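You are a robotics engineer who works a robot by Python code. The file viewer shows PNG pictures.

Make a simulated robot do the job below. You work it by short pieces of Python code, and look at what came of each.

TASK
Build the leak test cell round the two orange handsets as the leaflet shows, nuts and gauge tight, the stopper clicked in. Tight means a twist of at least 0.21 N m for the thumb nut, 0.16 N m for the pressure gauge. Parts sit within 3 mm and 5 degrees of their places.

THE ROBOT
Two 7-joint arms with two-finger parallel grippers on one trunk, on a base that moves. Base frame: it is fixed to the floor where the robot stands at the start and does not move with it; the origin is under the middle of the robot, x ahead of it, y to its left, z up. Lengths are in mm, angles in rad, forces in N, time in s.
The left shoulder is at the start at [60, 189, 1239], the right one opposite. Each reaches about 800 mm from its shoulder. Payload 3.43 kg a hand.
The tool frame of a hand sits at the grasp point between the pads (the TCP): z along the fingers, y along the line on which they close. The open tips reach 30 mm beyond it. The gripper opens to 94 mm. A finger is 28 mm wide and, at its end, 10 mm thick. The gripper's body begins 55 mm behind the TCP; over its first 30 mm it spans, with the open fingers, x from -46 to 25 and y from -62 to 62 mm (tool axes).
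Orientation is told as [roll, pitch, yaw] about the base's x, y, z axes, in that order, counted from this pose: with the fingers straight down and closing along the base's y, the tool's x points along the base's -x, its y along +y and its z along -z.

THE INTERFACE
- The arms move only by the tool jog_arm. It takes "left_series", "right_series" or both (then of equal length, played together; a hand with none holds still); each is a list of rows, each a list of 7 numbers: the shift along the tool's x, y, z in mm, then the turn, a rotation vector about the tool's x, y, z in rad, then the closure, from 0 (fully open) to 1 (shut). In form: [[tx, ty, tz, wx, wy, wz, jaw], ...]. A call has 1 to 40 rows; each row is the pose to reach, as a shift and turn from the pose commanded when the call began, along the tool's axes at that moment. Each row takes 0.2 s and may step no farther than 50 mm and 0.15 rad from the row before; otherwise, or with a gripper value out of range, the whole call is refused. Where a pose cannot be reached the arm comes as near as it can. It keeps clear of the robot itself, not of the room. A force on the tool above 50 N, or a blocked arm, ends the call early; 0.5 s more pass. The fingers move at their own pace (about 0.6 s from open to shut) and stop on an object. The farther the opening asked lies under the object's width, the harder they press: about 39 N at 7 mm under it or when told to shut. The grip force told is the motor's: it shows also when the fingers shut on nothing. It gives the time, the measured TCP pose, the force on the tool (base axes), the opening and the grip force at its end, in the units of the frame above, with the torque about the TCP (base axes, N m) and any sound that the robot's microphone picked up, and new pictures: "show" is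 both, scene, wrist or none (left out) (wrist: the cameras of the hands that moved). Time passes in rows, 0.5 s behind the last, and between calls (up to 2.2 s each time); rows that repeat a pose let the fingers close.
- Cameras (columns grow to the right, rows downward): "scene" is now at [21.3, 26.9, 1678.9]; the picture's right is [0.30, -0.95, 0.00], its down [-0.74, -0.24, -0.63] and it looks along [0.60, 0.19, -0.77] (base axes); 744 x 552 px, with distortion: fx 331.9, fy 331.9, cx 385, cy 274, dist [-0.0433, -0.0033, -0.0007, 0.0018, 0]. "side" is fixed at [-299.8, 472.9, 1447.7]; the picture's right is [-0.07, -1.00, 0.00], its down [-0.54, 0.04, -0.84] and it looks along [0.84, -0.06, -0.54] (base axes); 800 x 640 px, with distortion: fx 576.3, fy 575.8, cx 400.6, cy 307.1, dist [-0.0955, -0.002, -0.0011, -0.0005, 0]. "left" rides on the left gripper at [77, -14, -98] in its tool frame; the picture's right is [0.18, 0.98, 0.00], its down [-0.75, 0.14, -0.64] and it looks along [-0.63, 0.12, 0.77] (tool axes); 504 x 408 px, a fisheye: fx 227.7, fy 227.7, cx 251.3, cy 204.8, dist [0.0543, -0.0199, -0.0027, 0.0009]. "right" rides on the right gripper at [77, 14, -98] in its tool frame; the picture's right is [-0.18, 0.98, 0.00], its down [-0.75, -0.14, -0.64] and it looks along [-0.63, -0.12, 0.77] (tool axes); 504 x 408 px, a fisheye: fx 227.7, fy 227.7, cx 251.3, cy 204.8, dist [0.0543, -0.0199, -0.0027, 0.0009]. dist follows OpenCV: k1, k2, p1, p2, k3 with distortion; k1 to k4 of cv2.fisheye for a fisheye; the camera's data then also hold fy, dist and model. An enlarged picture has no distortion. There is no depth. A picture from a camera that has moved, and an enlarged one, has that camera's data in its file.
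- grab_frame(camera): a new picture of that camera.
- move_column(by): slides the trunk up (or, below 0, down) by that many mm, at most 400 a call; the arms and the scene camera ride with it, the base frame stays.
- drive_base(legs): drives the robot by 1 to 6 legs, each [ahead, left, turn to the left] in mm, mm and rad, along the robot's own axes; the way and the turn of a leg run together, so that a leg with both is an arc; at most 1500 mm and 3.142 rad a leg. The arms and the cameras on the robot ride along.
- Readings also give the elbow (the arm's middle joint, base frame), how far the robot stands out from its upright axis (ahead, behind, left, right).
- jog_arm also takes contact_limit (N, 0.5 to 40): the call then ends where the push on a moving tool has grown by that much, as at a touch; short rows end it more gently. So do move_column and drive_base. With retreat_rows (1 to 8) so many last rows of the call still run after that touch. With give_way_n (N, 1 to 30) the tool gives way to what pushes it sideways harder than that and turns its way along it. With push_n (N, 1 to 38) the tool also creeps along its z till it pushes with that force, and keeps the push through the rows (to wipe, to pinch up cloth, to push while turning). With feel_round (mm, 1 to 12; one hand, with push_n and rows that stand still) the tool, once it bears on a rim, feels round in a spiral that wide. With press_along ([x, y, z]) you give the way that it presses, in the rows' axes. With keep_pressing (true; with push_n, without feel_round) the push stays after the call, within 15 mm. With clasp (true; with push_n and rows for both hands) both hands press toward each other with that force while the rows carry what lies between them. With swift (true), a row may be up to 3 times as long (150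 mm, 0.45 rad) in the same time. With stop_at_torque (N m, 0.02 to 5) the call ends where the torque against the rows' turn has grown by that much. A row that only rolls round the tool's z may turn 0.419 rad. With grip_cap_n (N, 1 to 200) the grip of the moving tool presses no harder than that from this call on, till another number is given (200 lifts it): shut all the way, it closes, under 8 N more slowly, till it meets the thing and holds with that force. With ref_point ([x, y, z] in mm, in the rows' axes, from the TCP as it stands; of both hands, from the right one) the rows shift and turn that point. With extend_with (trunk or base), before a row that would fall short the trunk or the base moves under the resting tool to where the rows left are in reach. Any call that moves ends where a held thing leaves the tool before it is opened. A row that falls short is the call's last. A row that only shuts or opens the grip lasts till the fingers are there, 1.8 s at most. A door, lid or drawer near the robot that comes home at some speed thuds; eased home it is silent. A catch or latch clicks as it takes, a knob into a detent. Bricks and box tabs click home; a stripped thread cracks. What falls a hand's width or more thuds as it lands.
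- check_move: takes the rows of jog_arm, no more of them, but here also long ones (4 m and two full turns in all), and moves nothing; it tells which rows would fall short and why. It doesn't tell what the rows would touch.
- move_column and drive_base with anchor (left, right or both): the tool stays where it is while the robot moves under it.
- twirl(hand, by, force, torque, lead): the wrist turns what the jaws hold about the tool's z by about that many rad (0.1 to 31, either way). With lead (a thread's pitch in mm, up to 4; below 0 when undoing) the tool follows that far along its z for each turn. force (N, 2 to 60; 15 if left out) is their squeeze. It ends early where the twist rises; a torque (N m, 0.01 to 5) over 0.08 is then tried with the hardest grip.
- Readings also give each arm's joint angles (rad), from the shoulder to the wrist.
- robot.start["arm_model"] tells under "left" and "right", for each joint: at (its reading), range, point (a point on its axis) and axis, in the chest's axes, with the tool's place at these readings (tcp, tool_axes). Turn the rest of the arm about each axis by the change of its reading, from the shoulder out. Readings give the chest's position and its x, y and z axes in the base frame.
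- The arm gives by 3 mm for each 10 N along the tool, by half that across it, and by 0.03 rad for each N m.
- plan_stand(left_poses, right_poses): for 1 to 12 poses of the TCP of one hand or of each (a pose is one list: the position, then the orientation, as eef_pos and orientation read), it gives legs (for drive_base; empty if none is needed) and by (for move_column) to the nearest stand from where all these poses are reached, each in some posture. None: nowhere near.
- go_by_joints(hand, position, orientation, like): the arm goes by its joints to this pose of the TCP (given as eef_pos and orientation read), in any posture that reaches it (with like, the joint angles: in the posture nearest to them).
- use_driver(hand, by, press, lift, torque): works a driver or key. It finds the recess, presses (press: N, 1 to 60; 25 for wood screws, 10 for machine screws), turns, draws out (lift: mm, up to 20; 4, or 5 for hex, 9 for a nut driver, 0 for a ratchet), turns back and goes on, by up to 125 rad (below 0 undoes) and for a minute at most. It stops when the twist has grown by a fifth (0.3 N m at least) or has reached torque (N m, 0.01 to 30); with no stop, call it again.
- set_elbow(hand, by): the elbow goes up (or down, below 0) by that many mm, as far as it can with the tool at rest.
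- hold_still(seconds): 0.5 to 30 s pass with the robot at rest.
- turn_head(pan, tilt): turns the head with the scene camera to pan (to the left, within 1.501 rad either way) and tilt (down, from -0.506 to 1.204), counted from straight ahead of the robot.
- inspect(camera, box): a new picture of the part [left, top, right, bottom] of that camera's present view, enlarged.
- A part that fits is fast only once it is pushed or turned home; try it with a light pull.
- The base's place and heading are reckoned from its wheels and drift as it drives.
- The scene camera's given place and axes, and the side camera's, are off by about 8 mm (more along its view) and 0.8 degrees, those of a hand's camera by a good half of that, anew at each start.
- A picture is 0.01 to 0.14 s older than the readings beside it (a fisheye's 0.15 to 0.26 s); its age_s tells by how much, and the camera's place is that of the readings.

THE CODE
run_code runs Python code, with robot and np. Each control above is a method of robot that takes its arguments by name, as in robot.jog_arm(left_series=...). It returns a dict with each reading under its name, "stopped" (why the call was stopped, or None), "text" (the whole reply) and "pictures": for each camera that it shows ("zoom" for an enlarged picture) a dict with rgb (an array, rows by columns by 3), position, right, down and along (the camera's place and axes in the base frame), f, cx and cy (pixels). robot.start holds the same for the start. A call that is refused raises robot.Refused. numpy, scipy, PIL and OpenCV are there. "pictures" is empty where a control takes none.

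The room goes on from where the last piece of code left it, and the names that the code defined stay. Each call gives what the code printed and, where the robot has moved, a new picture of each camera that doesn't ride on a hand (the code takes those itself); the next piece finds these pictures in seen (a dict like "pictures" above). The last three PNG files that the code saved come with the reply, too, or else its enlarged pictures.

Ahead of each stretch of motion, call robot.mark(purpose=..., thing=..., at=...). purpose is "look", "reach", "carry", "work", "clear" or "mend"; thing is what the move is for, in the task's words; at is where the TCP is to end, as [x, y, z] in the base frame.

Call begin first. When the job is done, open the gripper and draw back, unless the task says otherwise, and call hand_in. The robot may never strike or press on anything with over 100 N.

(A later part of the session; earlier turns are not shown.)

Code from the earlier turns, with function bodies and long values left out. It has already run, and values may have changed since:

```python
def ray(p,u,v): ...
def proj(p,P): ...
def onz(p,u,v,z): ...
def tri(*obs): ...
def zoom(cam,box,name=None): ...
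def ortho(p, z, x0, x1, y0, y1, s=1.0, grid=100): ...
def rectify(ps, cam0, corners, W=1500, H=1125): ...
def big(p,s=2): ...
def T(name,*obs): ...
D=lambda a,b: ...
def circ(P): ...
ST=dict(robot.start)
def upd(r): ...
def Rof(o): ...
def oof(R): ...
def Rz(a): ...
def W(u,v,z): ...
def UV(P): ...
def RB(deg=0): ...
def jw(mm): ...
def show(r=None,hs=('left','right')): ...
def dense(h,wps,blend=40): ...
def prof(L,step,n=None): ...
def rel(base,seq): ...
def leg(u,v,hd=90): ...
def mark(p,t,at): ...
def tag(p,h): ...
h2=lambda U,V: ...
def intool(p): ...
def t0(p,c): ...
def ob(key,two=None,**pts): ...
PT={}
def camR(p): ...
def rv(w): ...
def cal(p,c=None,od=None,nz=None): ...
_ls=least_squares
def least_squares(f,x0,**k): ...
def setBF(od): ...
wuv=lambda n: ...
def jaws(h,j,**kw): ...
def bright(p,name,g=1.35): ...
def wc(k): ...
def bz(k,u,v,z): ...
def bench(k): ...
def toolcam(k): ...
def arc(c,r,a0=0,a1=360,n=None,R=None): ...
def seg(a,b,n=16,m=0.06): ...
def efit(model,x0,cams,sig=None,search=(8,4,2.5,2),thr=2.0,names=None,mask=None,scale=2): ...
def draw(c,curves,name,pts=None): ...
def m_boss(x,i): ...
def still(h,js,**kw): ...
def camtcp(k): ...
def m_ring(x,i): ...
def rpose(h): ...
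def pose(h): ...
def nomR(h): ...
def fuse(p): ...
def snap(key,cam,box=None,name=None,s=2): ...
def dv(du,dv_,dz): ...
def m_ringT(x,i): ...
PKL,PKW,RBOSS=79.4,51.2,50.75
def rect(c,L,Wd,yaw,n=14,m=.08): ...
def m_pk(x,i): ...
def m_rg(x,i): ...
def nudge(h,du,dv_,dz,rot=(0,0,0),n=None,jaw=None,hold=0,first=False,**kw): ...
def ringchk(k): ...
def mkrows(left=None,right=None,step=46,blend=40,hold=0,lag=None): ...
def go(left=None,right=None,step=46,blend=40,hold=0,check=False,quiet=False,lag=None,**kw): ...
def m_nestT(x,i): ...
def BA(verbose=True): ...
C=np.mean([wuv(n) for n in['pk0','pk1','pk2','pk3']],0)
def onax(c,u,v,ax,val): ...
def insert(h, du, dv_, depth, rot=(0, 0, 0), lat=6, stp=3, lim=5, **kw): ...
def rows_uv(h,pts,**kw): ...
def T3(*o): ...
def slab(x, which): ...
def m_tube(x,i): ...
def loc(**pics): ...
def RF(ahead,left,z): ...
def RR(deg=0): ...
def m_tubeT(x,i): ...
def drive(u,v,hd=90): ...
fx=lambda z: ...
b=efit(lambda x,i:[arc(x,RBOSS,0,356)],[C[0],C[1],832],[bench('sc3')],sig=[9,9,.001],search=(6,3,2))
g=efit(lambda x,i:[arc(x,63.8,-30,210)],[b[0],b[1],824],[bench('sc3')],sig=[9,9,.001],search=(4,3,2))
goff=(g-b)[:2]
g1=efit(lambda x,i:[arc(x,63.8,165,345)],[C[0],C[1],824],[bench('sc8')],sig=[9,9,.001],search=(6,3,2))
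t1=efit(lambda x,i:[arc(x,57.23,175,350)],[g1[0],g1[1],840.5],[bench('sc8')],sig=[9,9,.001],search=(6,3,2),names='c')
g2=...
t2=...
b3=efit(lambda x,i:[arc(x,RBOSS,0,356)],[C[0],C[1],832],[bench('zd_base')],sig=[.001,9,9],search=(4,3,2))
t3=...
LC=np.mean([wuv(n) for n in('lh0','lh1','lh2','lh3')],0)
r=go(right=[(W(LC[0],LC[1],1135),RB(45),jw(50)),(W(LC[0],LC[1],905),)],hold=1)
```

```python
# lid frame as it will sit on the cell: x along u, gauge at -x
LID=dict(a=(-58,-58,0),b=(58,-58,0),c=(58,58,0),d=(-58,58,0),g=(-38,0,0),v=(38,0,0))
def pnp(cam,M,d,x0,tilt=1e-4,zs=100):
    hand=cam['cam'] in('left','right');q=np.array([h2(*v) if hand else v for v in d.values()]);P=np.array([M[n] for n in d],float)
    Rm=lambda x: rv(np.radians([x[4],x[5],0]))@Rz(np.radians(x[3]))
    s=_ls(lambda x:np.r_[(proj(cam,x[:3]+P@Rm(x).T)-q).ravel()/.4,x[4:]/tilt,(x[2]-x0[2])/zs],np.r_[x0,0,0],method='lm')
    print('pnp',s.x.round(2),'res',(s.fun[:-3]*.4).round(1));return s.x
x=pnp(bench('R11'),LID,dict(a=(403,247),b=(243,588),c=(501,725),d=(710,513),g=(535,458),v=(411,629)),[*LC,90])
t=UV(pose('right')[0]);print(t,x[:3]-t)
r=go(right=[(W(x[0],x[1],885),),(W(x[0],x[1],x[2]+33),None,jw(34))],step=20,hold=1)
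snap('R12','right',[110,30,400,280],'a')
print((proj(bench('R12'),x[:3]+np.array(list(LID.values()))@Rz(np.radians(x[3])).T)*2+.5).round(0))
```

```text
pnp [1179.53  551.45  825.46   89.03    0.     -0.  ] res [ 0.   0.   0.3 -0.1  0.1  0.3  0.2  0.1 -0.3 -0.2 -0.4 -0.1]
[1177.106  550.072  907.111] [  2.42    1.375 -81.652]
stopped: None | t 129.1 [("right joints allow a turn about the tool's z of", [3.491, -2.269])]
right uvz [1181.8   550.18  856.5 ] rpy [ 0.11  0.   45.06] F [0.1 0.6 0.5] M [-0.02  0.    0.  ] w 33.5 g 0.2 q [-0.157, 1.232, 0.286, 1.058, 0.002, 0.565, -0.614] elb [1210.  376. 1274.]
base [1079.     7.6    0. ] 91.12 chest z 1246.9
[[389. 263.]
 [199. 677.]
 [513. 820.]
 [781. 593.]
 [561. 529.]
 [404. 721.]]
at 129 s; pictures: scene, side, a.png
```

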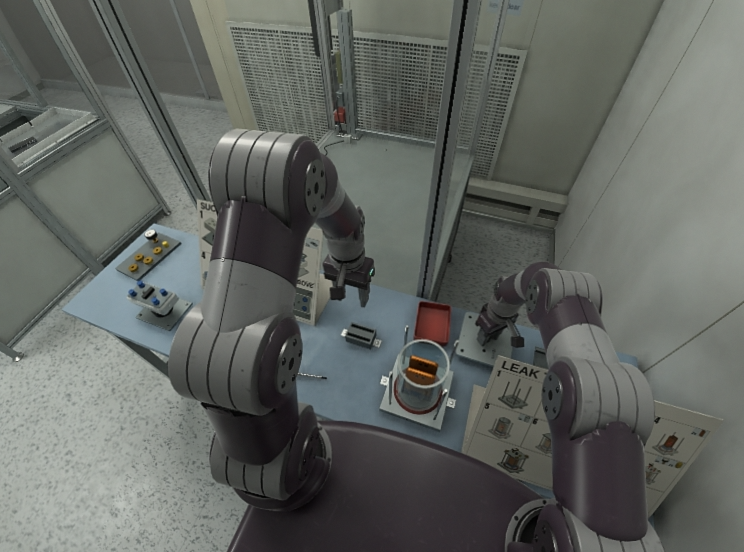

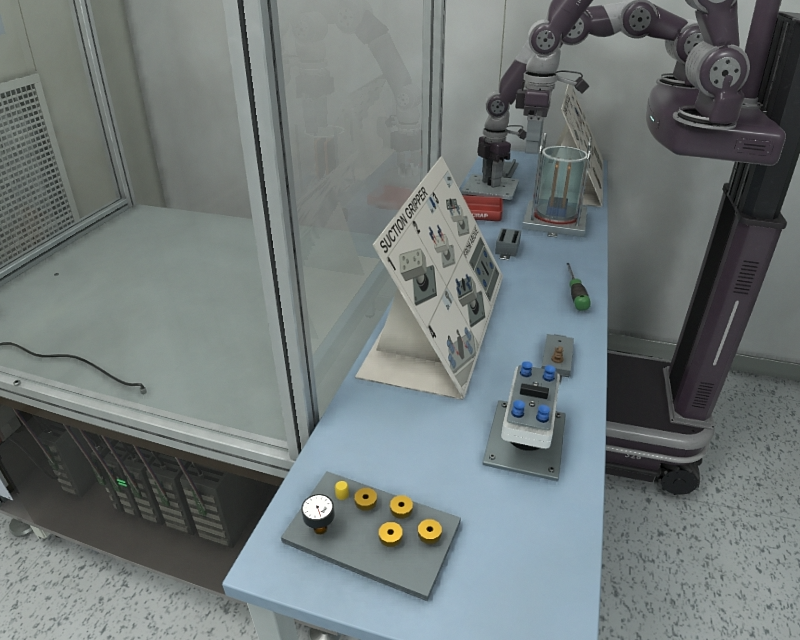

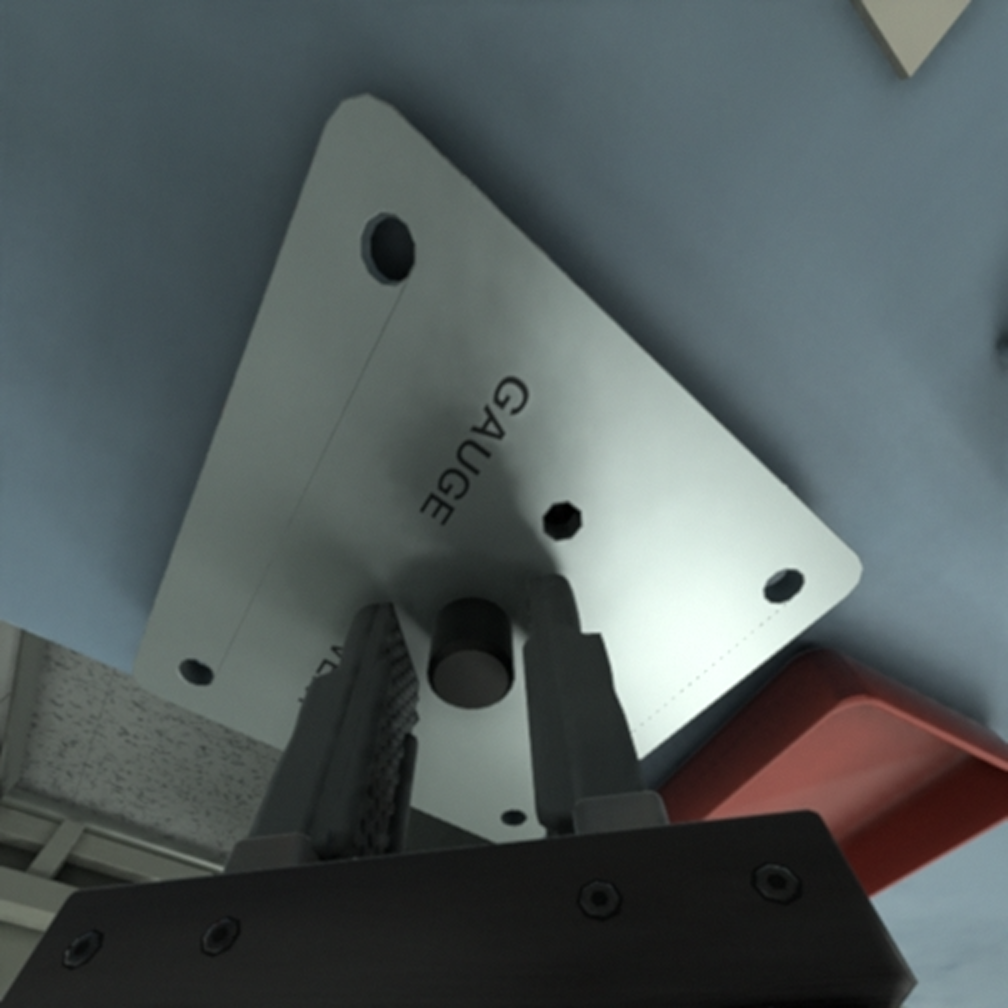

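```python
x=pnp(bench('R12'),LID,dict(a=(388,248),b=(196,672),c=(513,818),d=(784,586),g=(562,521)),x[:4])
e=x[:3]-UV(pose('right')[0]);print(e)
assert np.linalg.norm(e[:2])<3
rows_uv('right',[(e[0]*.7,e[1]*.7,max(0,32+e[2]),jw(27))])
jaws('right',1.0)
assert 15<ST['right_grip_width']<24
mark('carry','lid',W(C[0],C[1],1032))
p,R=pose('right')
r=go(right=[(p+[0,0,130],),(W(1110,520,1095),RB(5)),(W(C[0],C[1],1095),RB(-44.4)),(W(C[0],C[1],1072),)],blend=[50,50,12],step=36,hold=1)
snap('R13','right',[110,30,400,280],'a');snap('sd24','side',[525,105,615,177],'b');snap('L27','left',[30,70,180,220],'c')
```

```text
pnp [1180.69  549.72  825.81   89.05    0.     -0.  ] res [-0.1  0.1 -0.1 -0.2  0.1 -0.1  0.1  0.2  0.1 -0.1]
[ -0.512  -0.516 -31.181]
stopped: None | t 129.7 [("right joints allow a turn about the tool's z of", [3.491, -2.269])]
right uvz [1181.77  550.28  856.6 ] rpy [ 0.11  0.11 45.06] F [ 0.1  0.7 -1.2] M [0.01 0.   0.  ] w 27.0 g 0.1 q [-0.157, 1.234, 0.286, 1.056, 0.002, 0.567, -0.614] elb [1210.  376. 1274.]
base [1079.     7.6    0. ] 91.12 chest z 1246.9
stopped: None | t 130.3 [('left_mean force', [-0.33, -0.16, 0.04]), ('right_mean force', [-0.51, 0.05, 0.35]), ("right joints allow a turn about the tool's z of", [3.491, -2.269])]
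right uvz [1181.52  550.08  856.6 ] rpy [ 0.06 -0.17 45.06] F [ 0.1  0.7 -0.6] M [-0.02  0.01 -0.02] w 21.1 g 38.9 q [-0.157, 1.23, 0.288, 1.061, 0.003, 0.56, -0.616] elb [1210.  376. 1272.]
base [1078.9    7.6    0. ] 91.12 chest z 1246.9
stopped: None | t 135.1 [("right joints allow a turn about the tool's z of", [1.396, -4.363])]
right uvz [1031.65  351.88 1072.1 ] rpy [ -0.11   0.   -44.43] F [ 0.2 -0.5 -5.8] M [0.01 0.   0.02] w 21.5 g 38.9 q [-0.684, 0.339, 0.426, 1.81, -0.002, 0.569, 1.477] elb [1141.  215. 1487.]
base [1079.     7.6    0. ] 91.0 chest z 1247.0
at 135 s; pictures: scene, side, a.png, b.png, c.png
```

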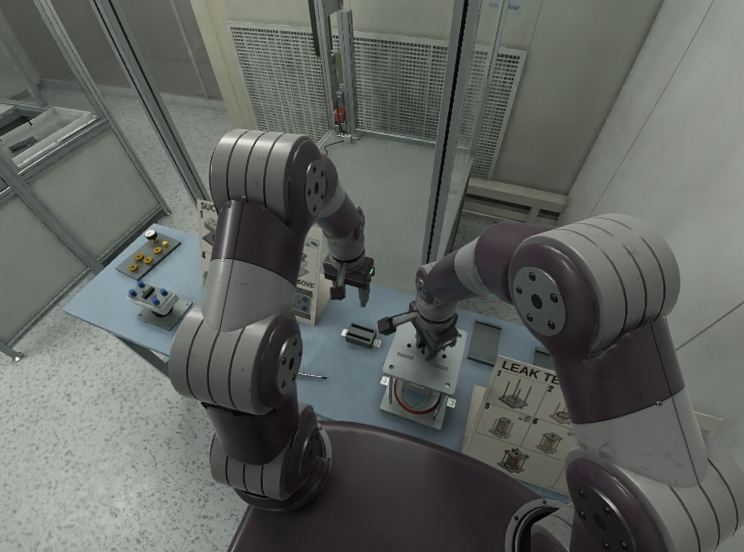

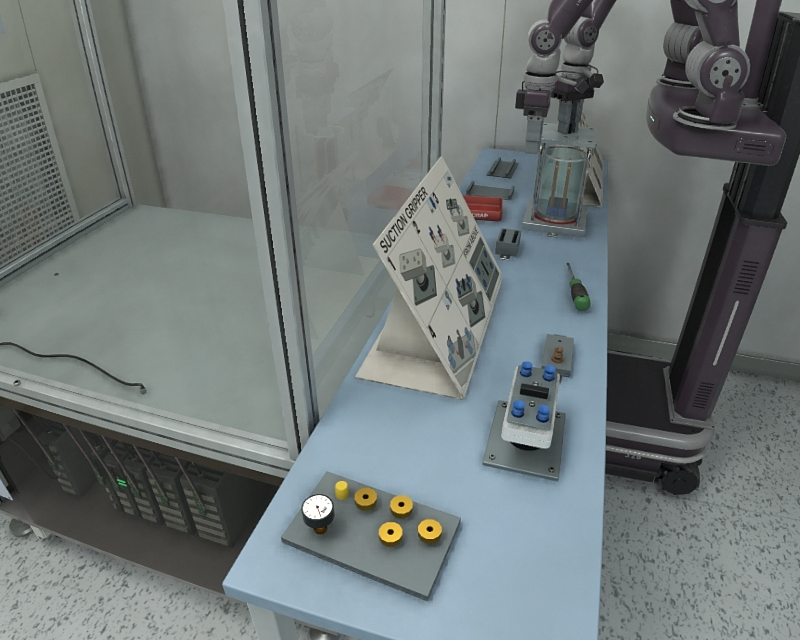

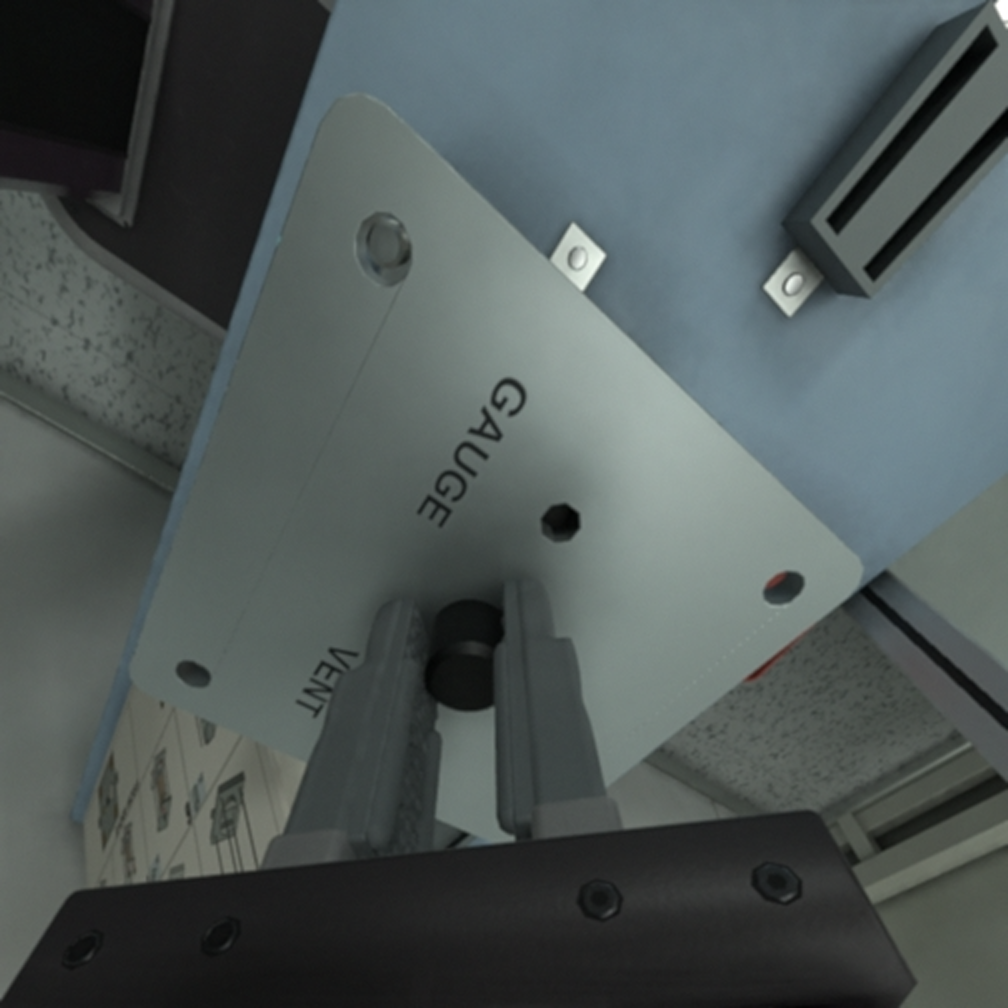

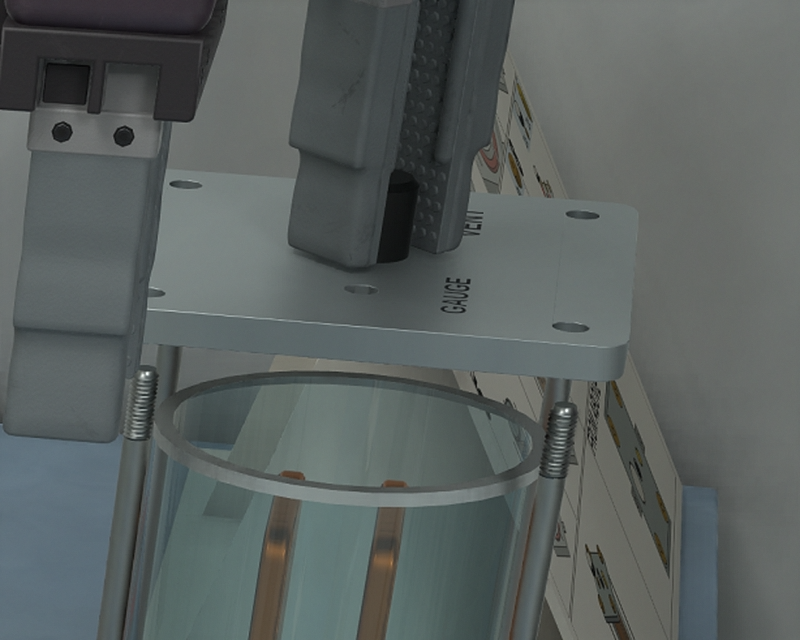

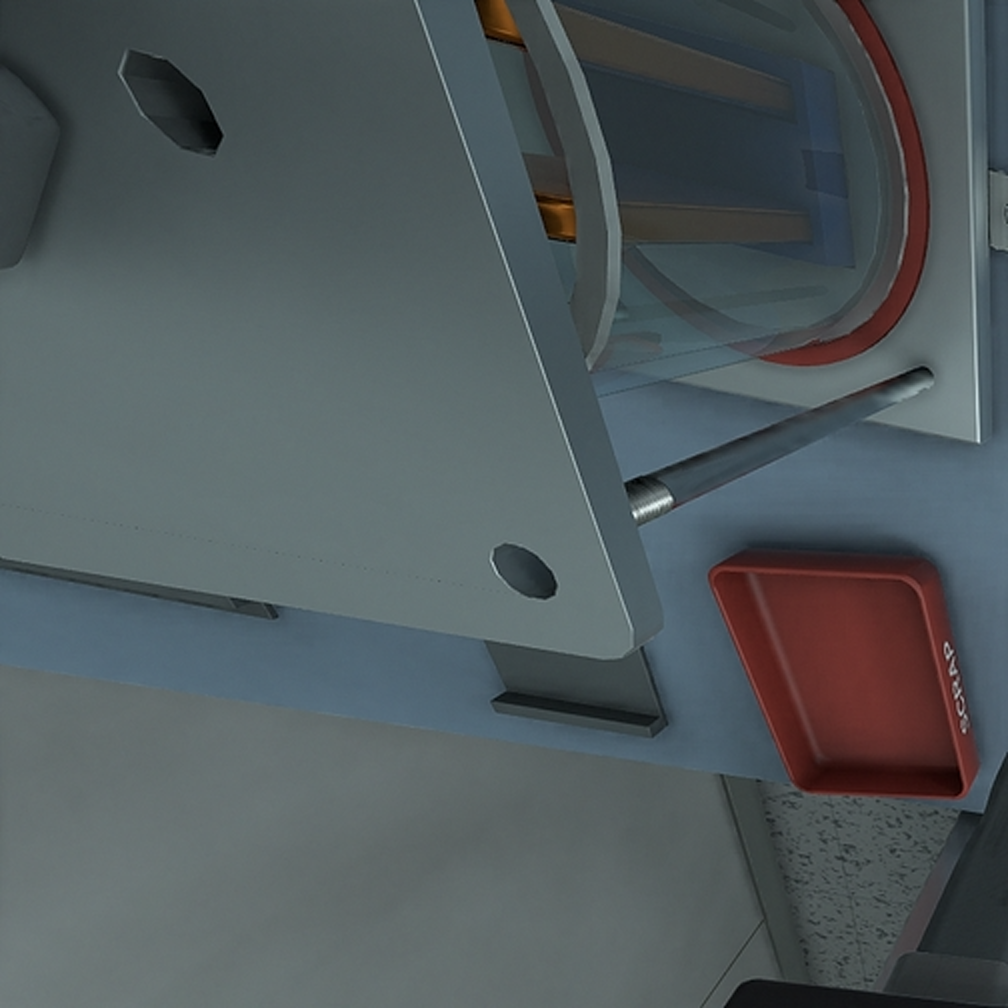

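```python
snap('R13b','right',[190,50,280,125],'a')
x=pnp(bench('R13'),LID,dict(a=(384,248),b=(192,674),d=(783,588),g=(560.5,523)),[C[0],C[1],1041,0])
print('hole a',onz(bench('R13'),*h2(384,248),x[2]),'rod',onz(bench('R13'),*h2(384,241),1018.5),'tab',onz(bench('R13'),*h2(578,258),PT['tab'][2]),wuv('tab'),wuv('rFR'))
xs=pnp(bench('sd24'),LID,dict(a=(570.5,327),b=(582.5,214.5),c=(186,184.5),g=(360.5,289.5)),[C[0],C[1],x[2],0],tilt=1,zs=.2)
print([onax(bench('sd24'),*q,0,974.7) for q in((565,406),(147.5,370),(570.5,327))])
print(onax(bench('sd24'),582.5,214.5,0,1090.6),onax(bench('zd_mid'),676,60,0,1090.6),onax(bench('zd_mid'),669,121,0,974.7))
```

```text
pnp [1030.51  351.42 1042.1    -0.49   -0.     -0.  ] res [-0.3  0.1  0.3 -0.5  0.4  0.5 -0.3 -0.1]
hole a [ 971.931  293.985 1042.096] rod [ 972.994  290.572 1018.5  ] tab [939.041 349.148 805.245] [940.918 350.355 805.245] [ 974.598  292.136 1018.406]
pnp [1029.66  352.03 1042.05   -0.53   -0.2    -0.1 ] res [-0.3 -0.   0.3  0.  -0.4 -0.   0.4 -0. ]
[array([ 974.7  ,  292.043, 1019.037]), array([ 974.7  ,  407.57 , 1019.058]), array([ 974.7  ,  294.396, 1041.125])]
[1090.6    293.488 1041.442] [1090.6    291.05  1018.435] [ 974.7    292.287 1018.496]
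at 135 s; pictures: a.png
```

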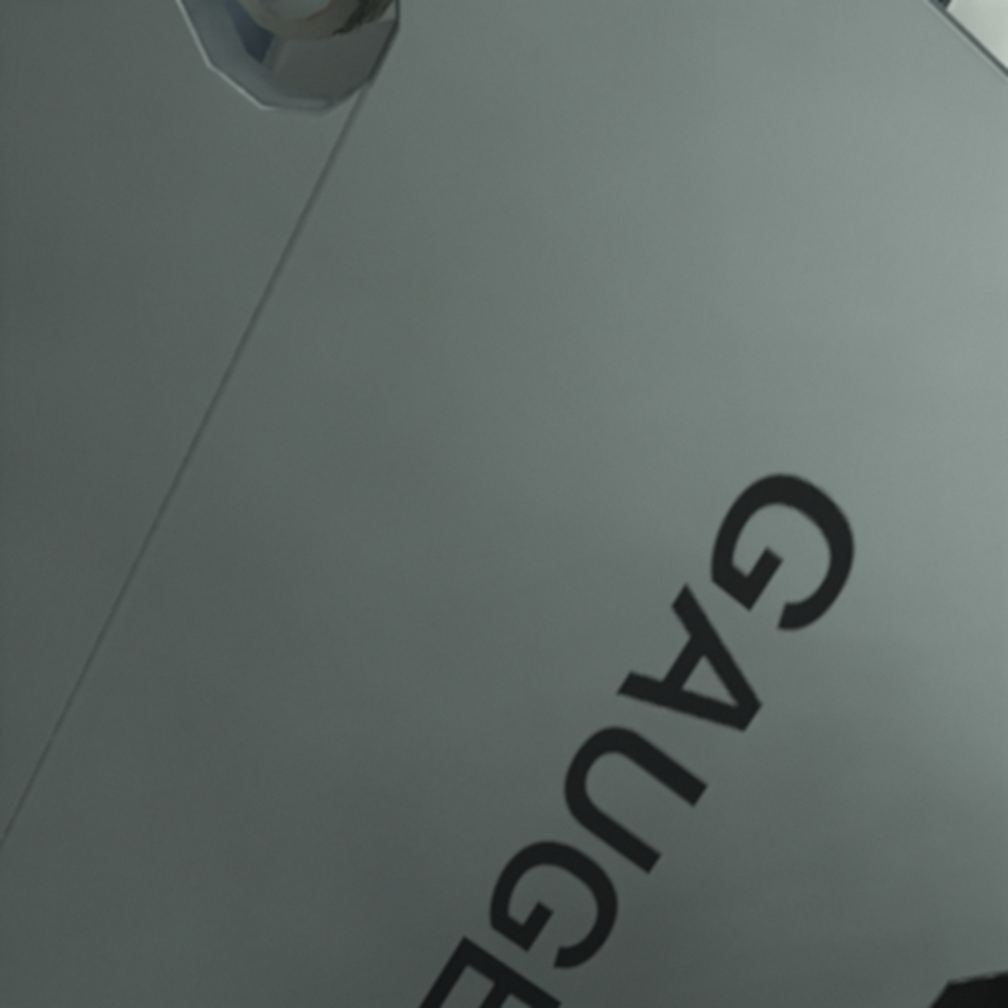

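```python
snap('R13b','right',[175,20,255,90],'a');snap('sc9','scene',[378,315,478,395],'b')
print(toolcam('R13b')['position'],bench('R13b')['position'])
```

```text
[ 78.883  20.097 -96.226] [ 960.865  309.42  1168.504]
at 135 s; pictures: a.png, b.png
```

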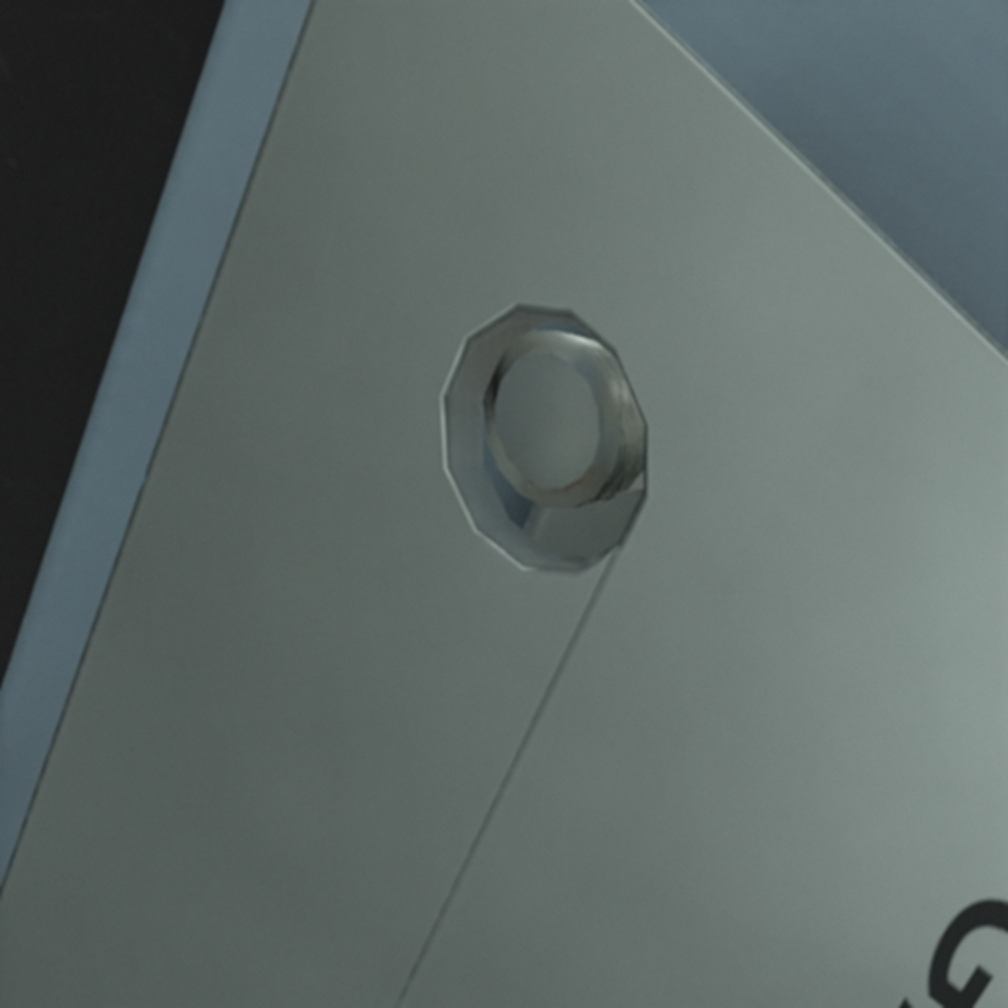

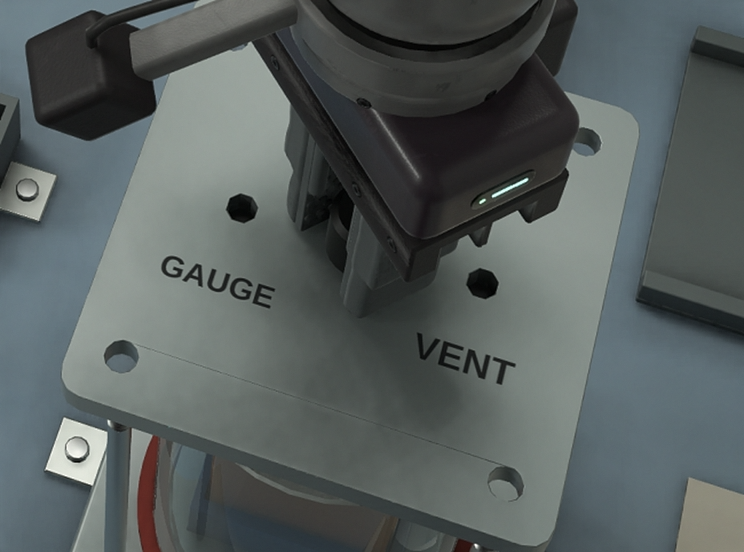

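```python
c=bench('R13b');e=onz(c,*h2(545,440),1042)-onz(c,*h2(548,422),1018.5);print(e,D(onz(c,*h2(441,430),1042),onz(c,*h2(649,450),1042)))
nudge('right',-e[0],-(e[1]+2.35)/2,-10.5,rot=(0,0,0.1),n=3,hold=1)
snap('R14b','right',[175,20,255,90],'a');snap('sd25','side',[525,105,615,177],'b')
```

```text
[-1.268  3.101 23.5  ] 10.3
stopped: None | t 135.9 [("right joints allow a turn about the tool's z of", [1.396, -4.363])]
right uvz [1031.46  346.87 1060.8 ] rpy [ -0.06  -0.06 -44.32] F [ 0.6  0.7 -6.4] M [-0.    0.03  0.01] w 21.5 g 39.4 q [-0.688, 0.349, 0.443, 1.817, -0.003, 0.532, 1.48] elb [1143.  217. 1484.]
base [1079.     7.5    0. ] 91.12 chest z 1247.0
at 136 s; pictures: scene, side, a.png, b.png
```

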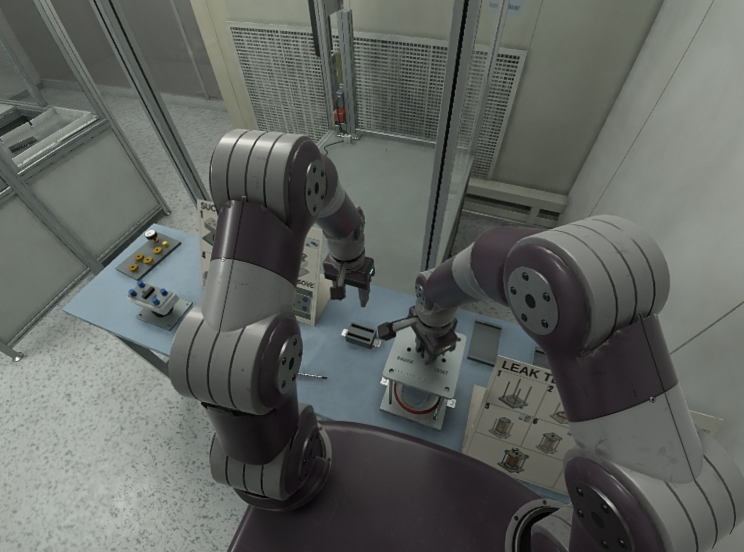

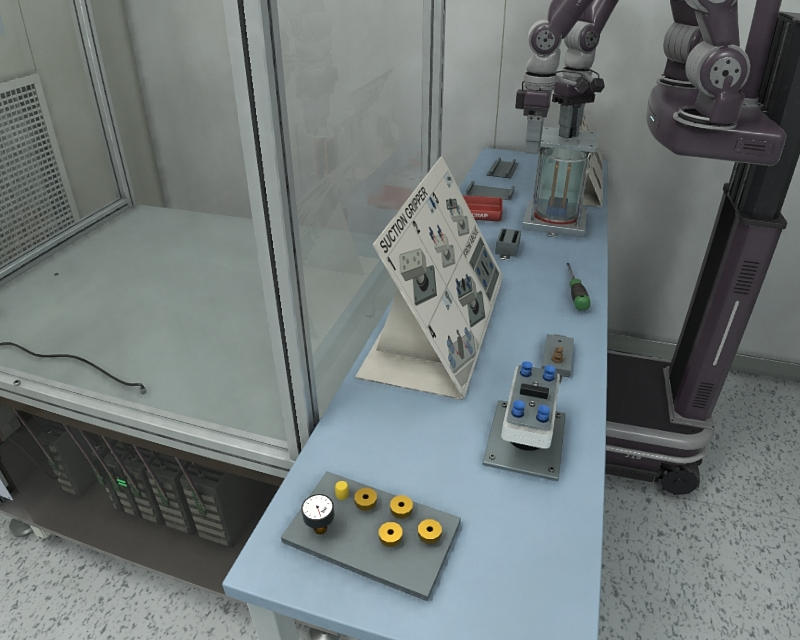

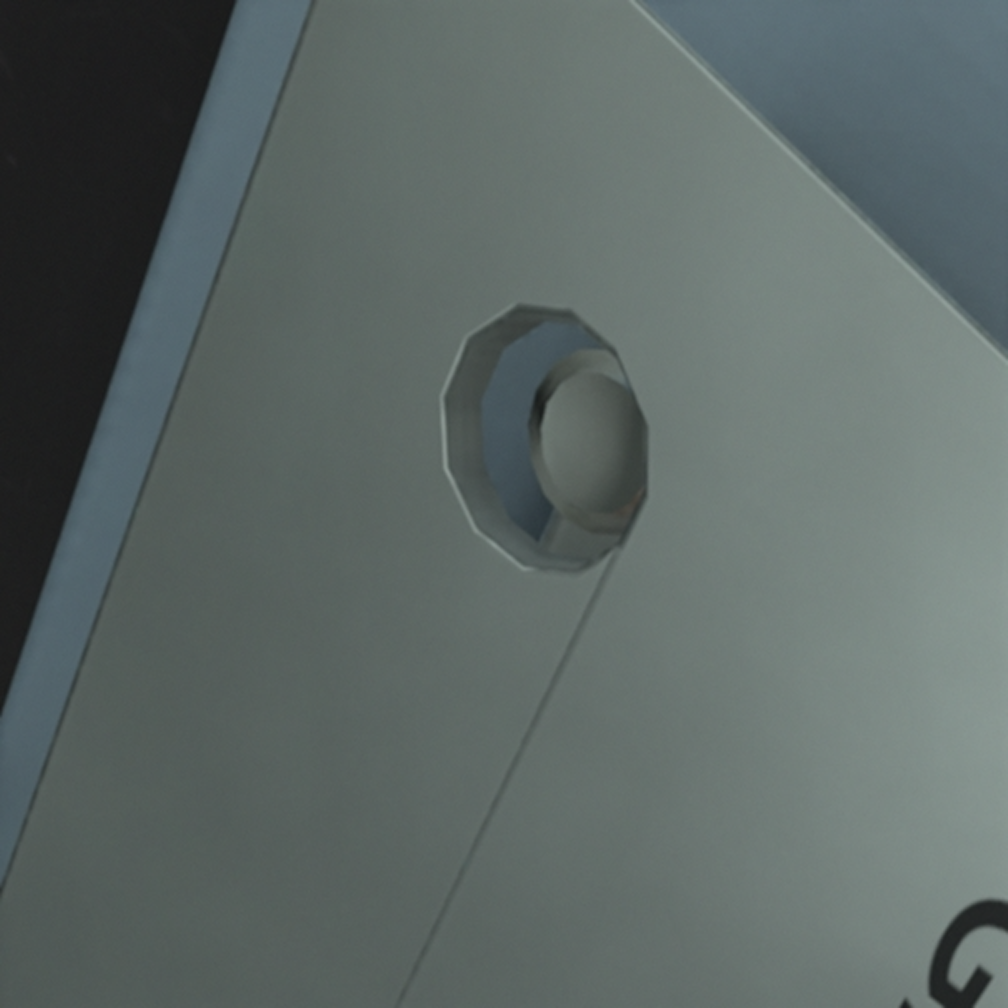

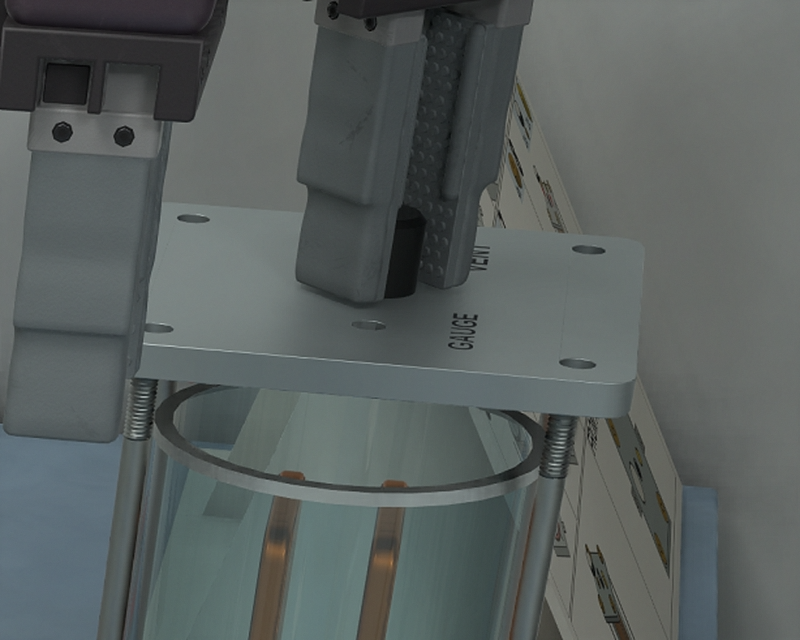

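```python
c=bench('R14b');s=bench('sd25')
ha=onax(s,577.5,363.5,0,974.7);hb=onax(s,588.5,249.5,0,1090.6);print(ha,hb)
e=onz(c,*h2(545,440),ha[2])-onz(c,*h2(597,443),1018.5);print(e)
ev=np.mean([e[1],ha[1]-292.1,hb[1]-291.3]);print(e[0],ev)
assert abs(ev)<2 and abs(e[0])<2
r=insert('right',-e[0]*.8,-ev*.8,34,lat=1.4,stp=1.5,lim=7)
snap('R15b','right',[175,20,255,90],'a');snap('sd26','side',[525,105,615,177],'b')
```

```text
[ 974.7    290.779 1031.188] [1090.6    289.994 1031.353]
[ 0.378 -0.869 12.688]
0.3779259457129456 -1.1653196412799314
stopped: None | t 140.8 [("right joints allow a turn about the tool's z of", [1.396, -4.363])]
right uvz [1031.83  350.03 1031.2 ] rpy [  0.     0.11 -44.38] F [-2.1 -1.4 -2.1] M [-0.08  0.03 -0.01] w 21.5 g 39.0 q [-0.686, 0.419, 0.482, 1.787, -0.002, 0.452, 1.478] elb [1130.  232. 1464.]
base [1079.     7.6    0. ] 91.0 chest z 1247.2
at 141 s; pictures: scene, side, a.png, b.png
```

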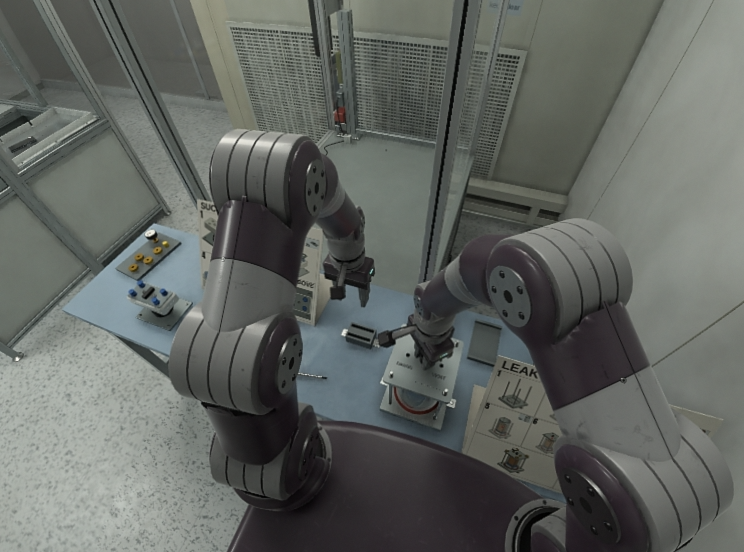

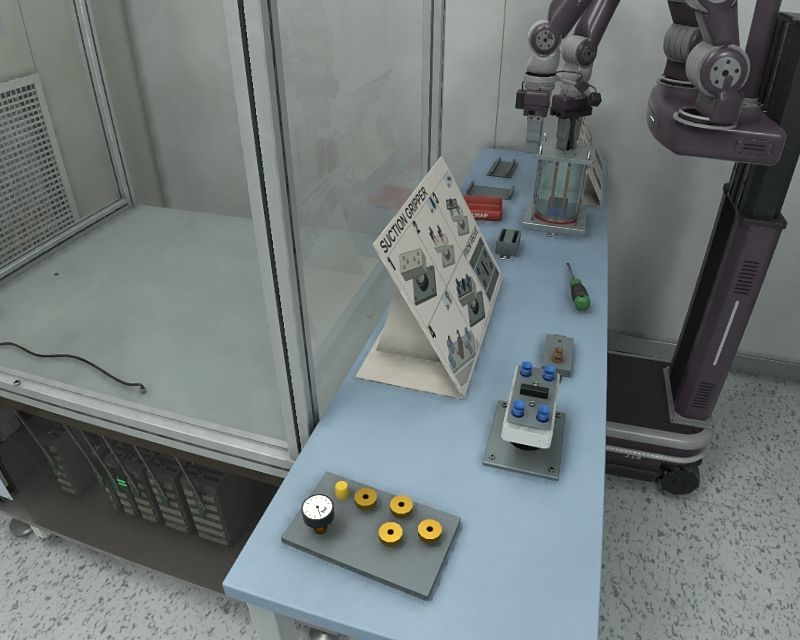

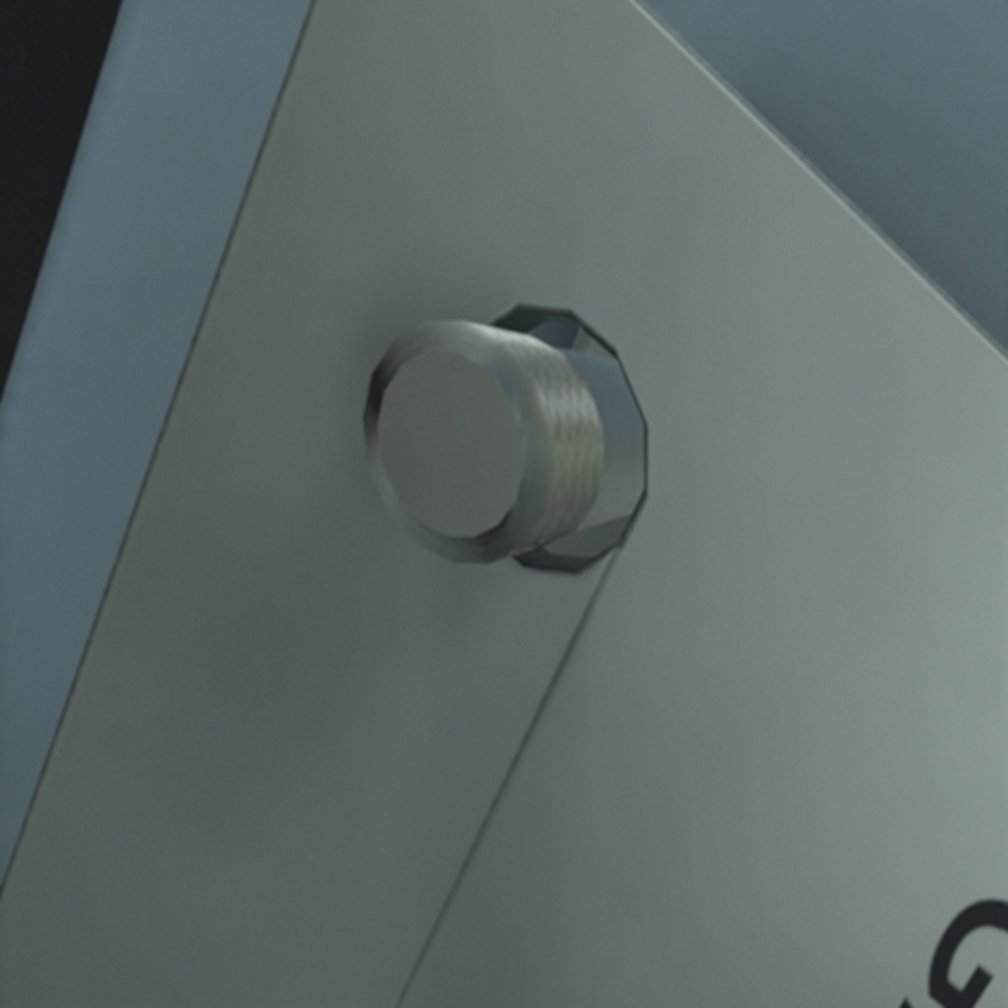

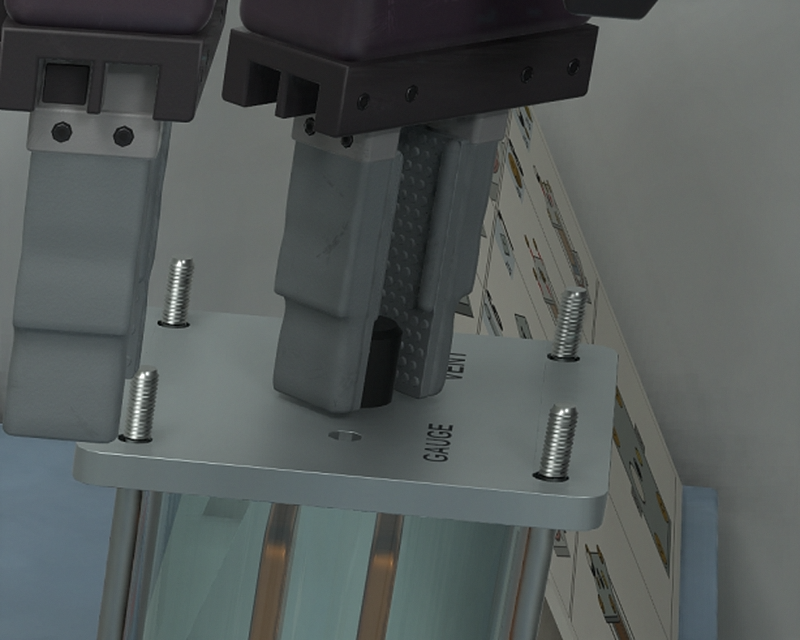

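```python
print('lid top',onax(bench('sd26'),551,477,0,974.7),'leg',bz('L1',*h2(488,131),0),'base corner',bz('L1a',*h2(922,182),50),bz('L1a',*h2(830,177),150))
for q in[(466,352),(466,374.5)]: print(onax(bench('zd_tray'),*q,0,-30.7-14.5))
mark('clear','lid',W(1240,330,1110))
jaws('right',jw(42))
r=go(right=[(W(1032,350,1125),),(W(1215,330,1125),RB(0))],blend=30)
snap('sc10','scene',[378,335,478,425],'a')
if r['stopped'] is None:
    mark('reach','thumb nut',W(-12.4,429.8,846))
    drive(115,-10)
snap('L28','left',[130,10,370,220],'b');snap('R16','right',[300,40,490,240],'c')
```

```text
lid top [974.7   292.33  998.632] leg [-100.39   240.126    0.   ] base corner [174.505 186.158  50.   ] [244.556 194.446 150.   ]
[-45.2   471.032 828.648]
[-45.2   471.167 817.671]
stopped: None | t 142.0 [('left_mean force', [-0.14, -0.09, 0.31]), ('right_mean force', [-0.05, 0.36, -1.26]), ("right joints allow a turn about the tool's z of", [1.396, -4.363])]
right uvz [1031.52  350.01 1031.1 ] rpy [ -0.29  -0.06 -44.43] F [0.1 0.7 0. ] M [0.03 0.03 0.01] w 42.2 g 0.1 q [-0.686, 0.422, 0.48, 1.784, -0.002, 0.457, 1.478] elb [1129.  234. 1466.]
base [1079.     7.5    0. ] 91.12 chest z 1247.1
stopped: None | t 144.3 [("right joints allow a turn about the tool's z of", [2.793, -3.142])]
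right uvz [1217.38  330.69 1122.1 ] rpy [ 0.52 -0.06 -0.14] F [ 0.3 -0.1 -0.3] M [0.01 0.   0.  ] w 42.2 g 0.0 q [-0.162, -0.049, 0.452, 2.173, 0.014, 0.56, 0.168] elb [1251.  158. 1535.]
base [1078.9    7.6    0. ] 91.12 chest z 1247.6
stopped: None | t 149.5 []
left uvz [-109.37  397.7  1080.3 ] rpy [-0.11  0.34  0.37] F [0.1 0.1 0.3] M [-0.02  0.01  0.03] w 46.5 g 0.1 q [0.117, 0.293, 0.449, 1.82, 0.002, 0.583, -0.133] elb [ -87.  223. 1497.]
right uvz [ 266.61  311.02 1123.1 ] rpy [ 0.34 -0.11 -0.03] F [-0.3  0.5  0.2] M [0.01 0.01 0.01] w 42.2 g 0.1 q [-0.166, -0.047, 0.452, 2.171, 0.009, 0.562, 0.176] elb [ 300.  139. 1538.]
base [124.8  -9.    0. ] 90.89 chest z 1246.4
at 149 s; pictures: scene, side, a.png, b.png, c.png
```

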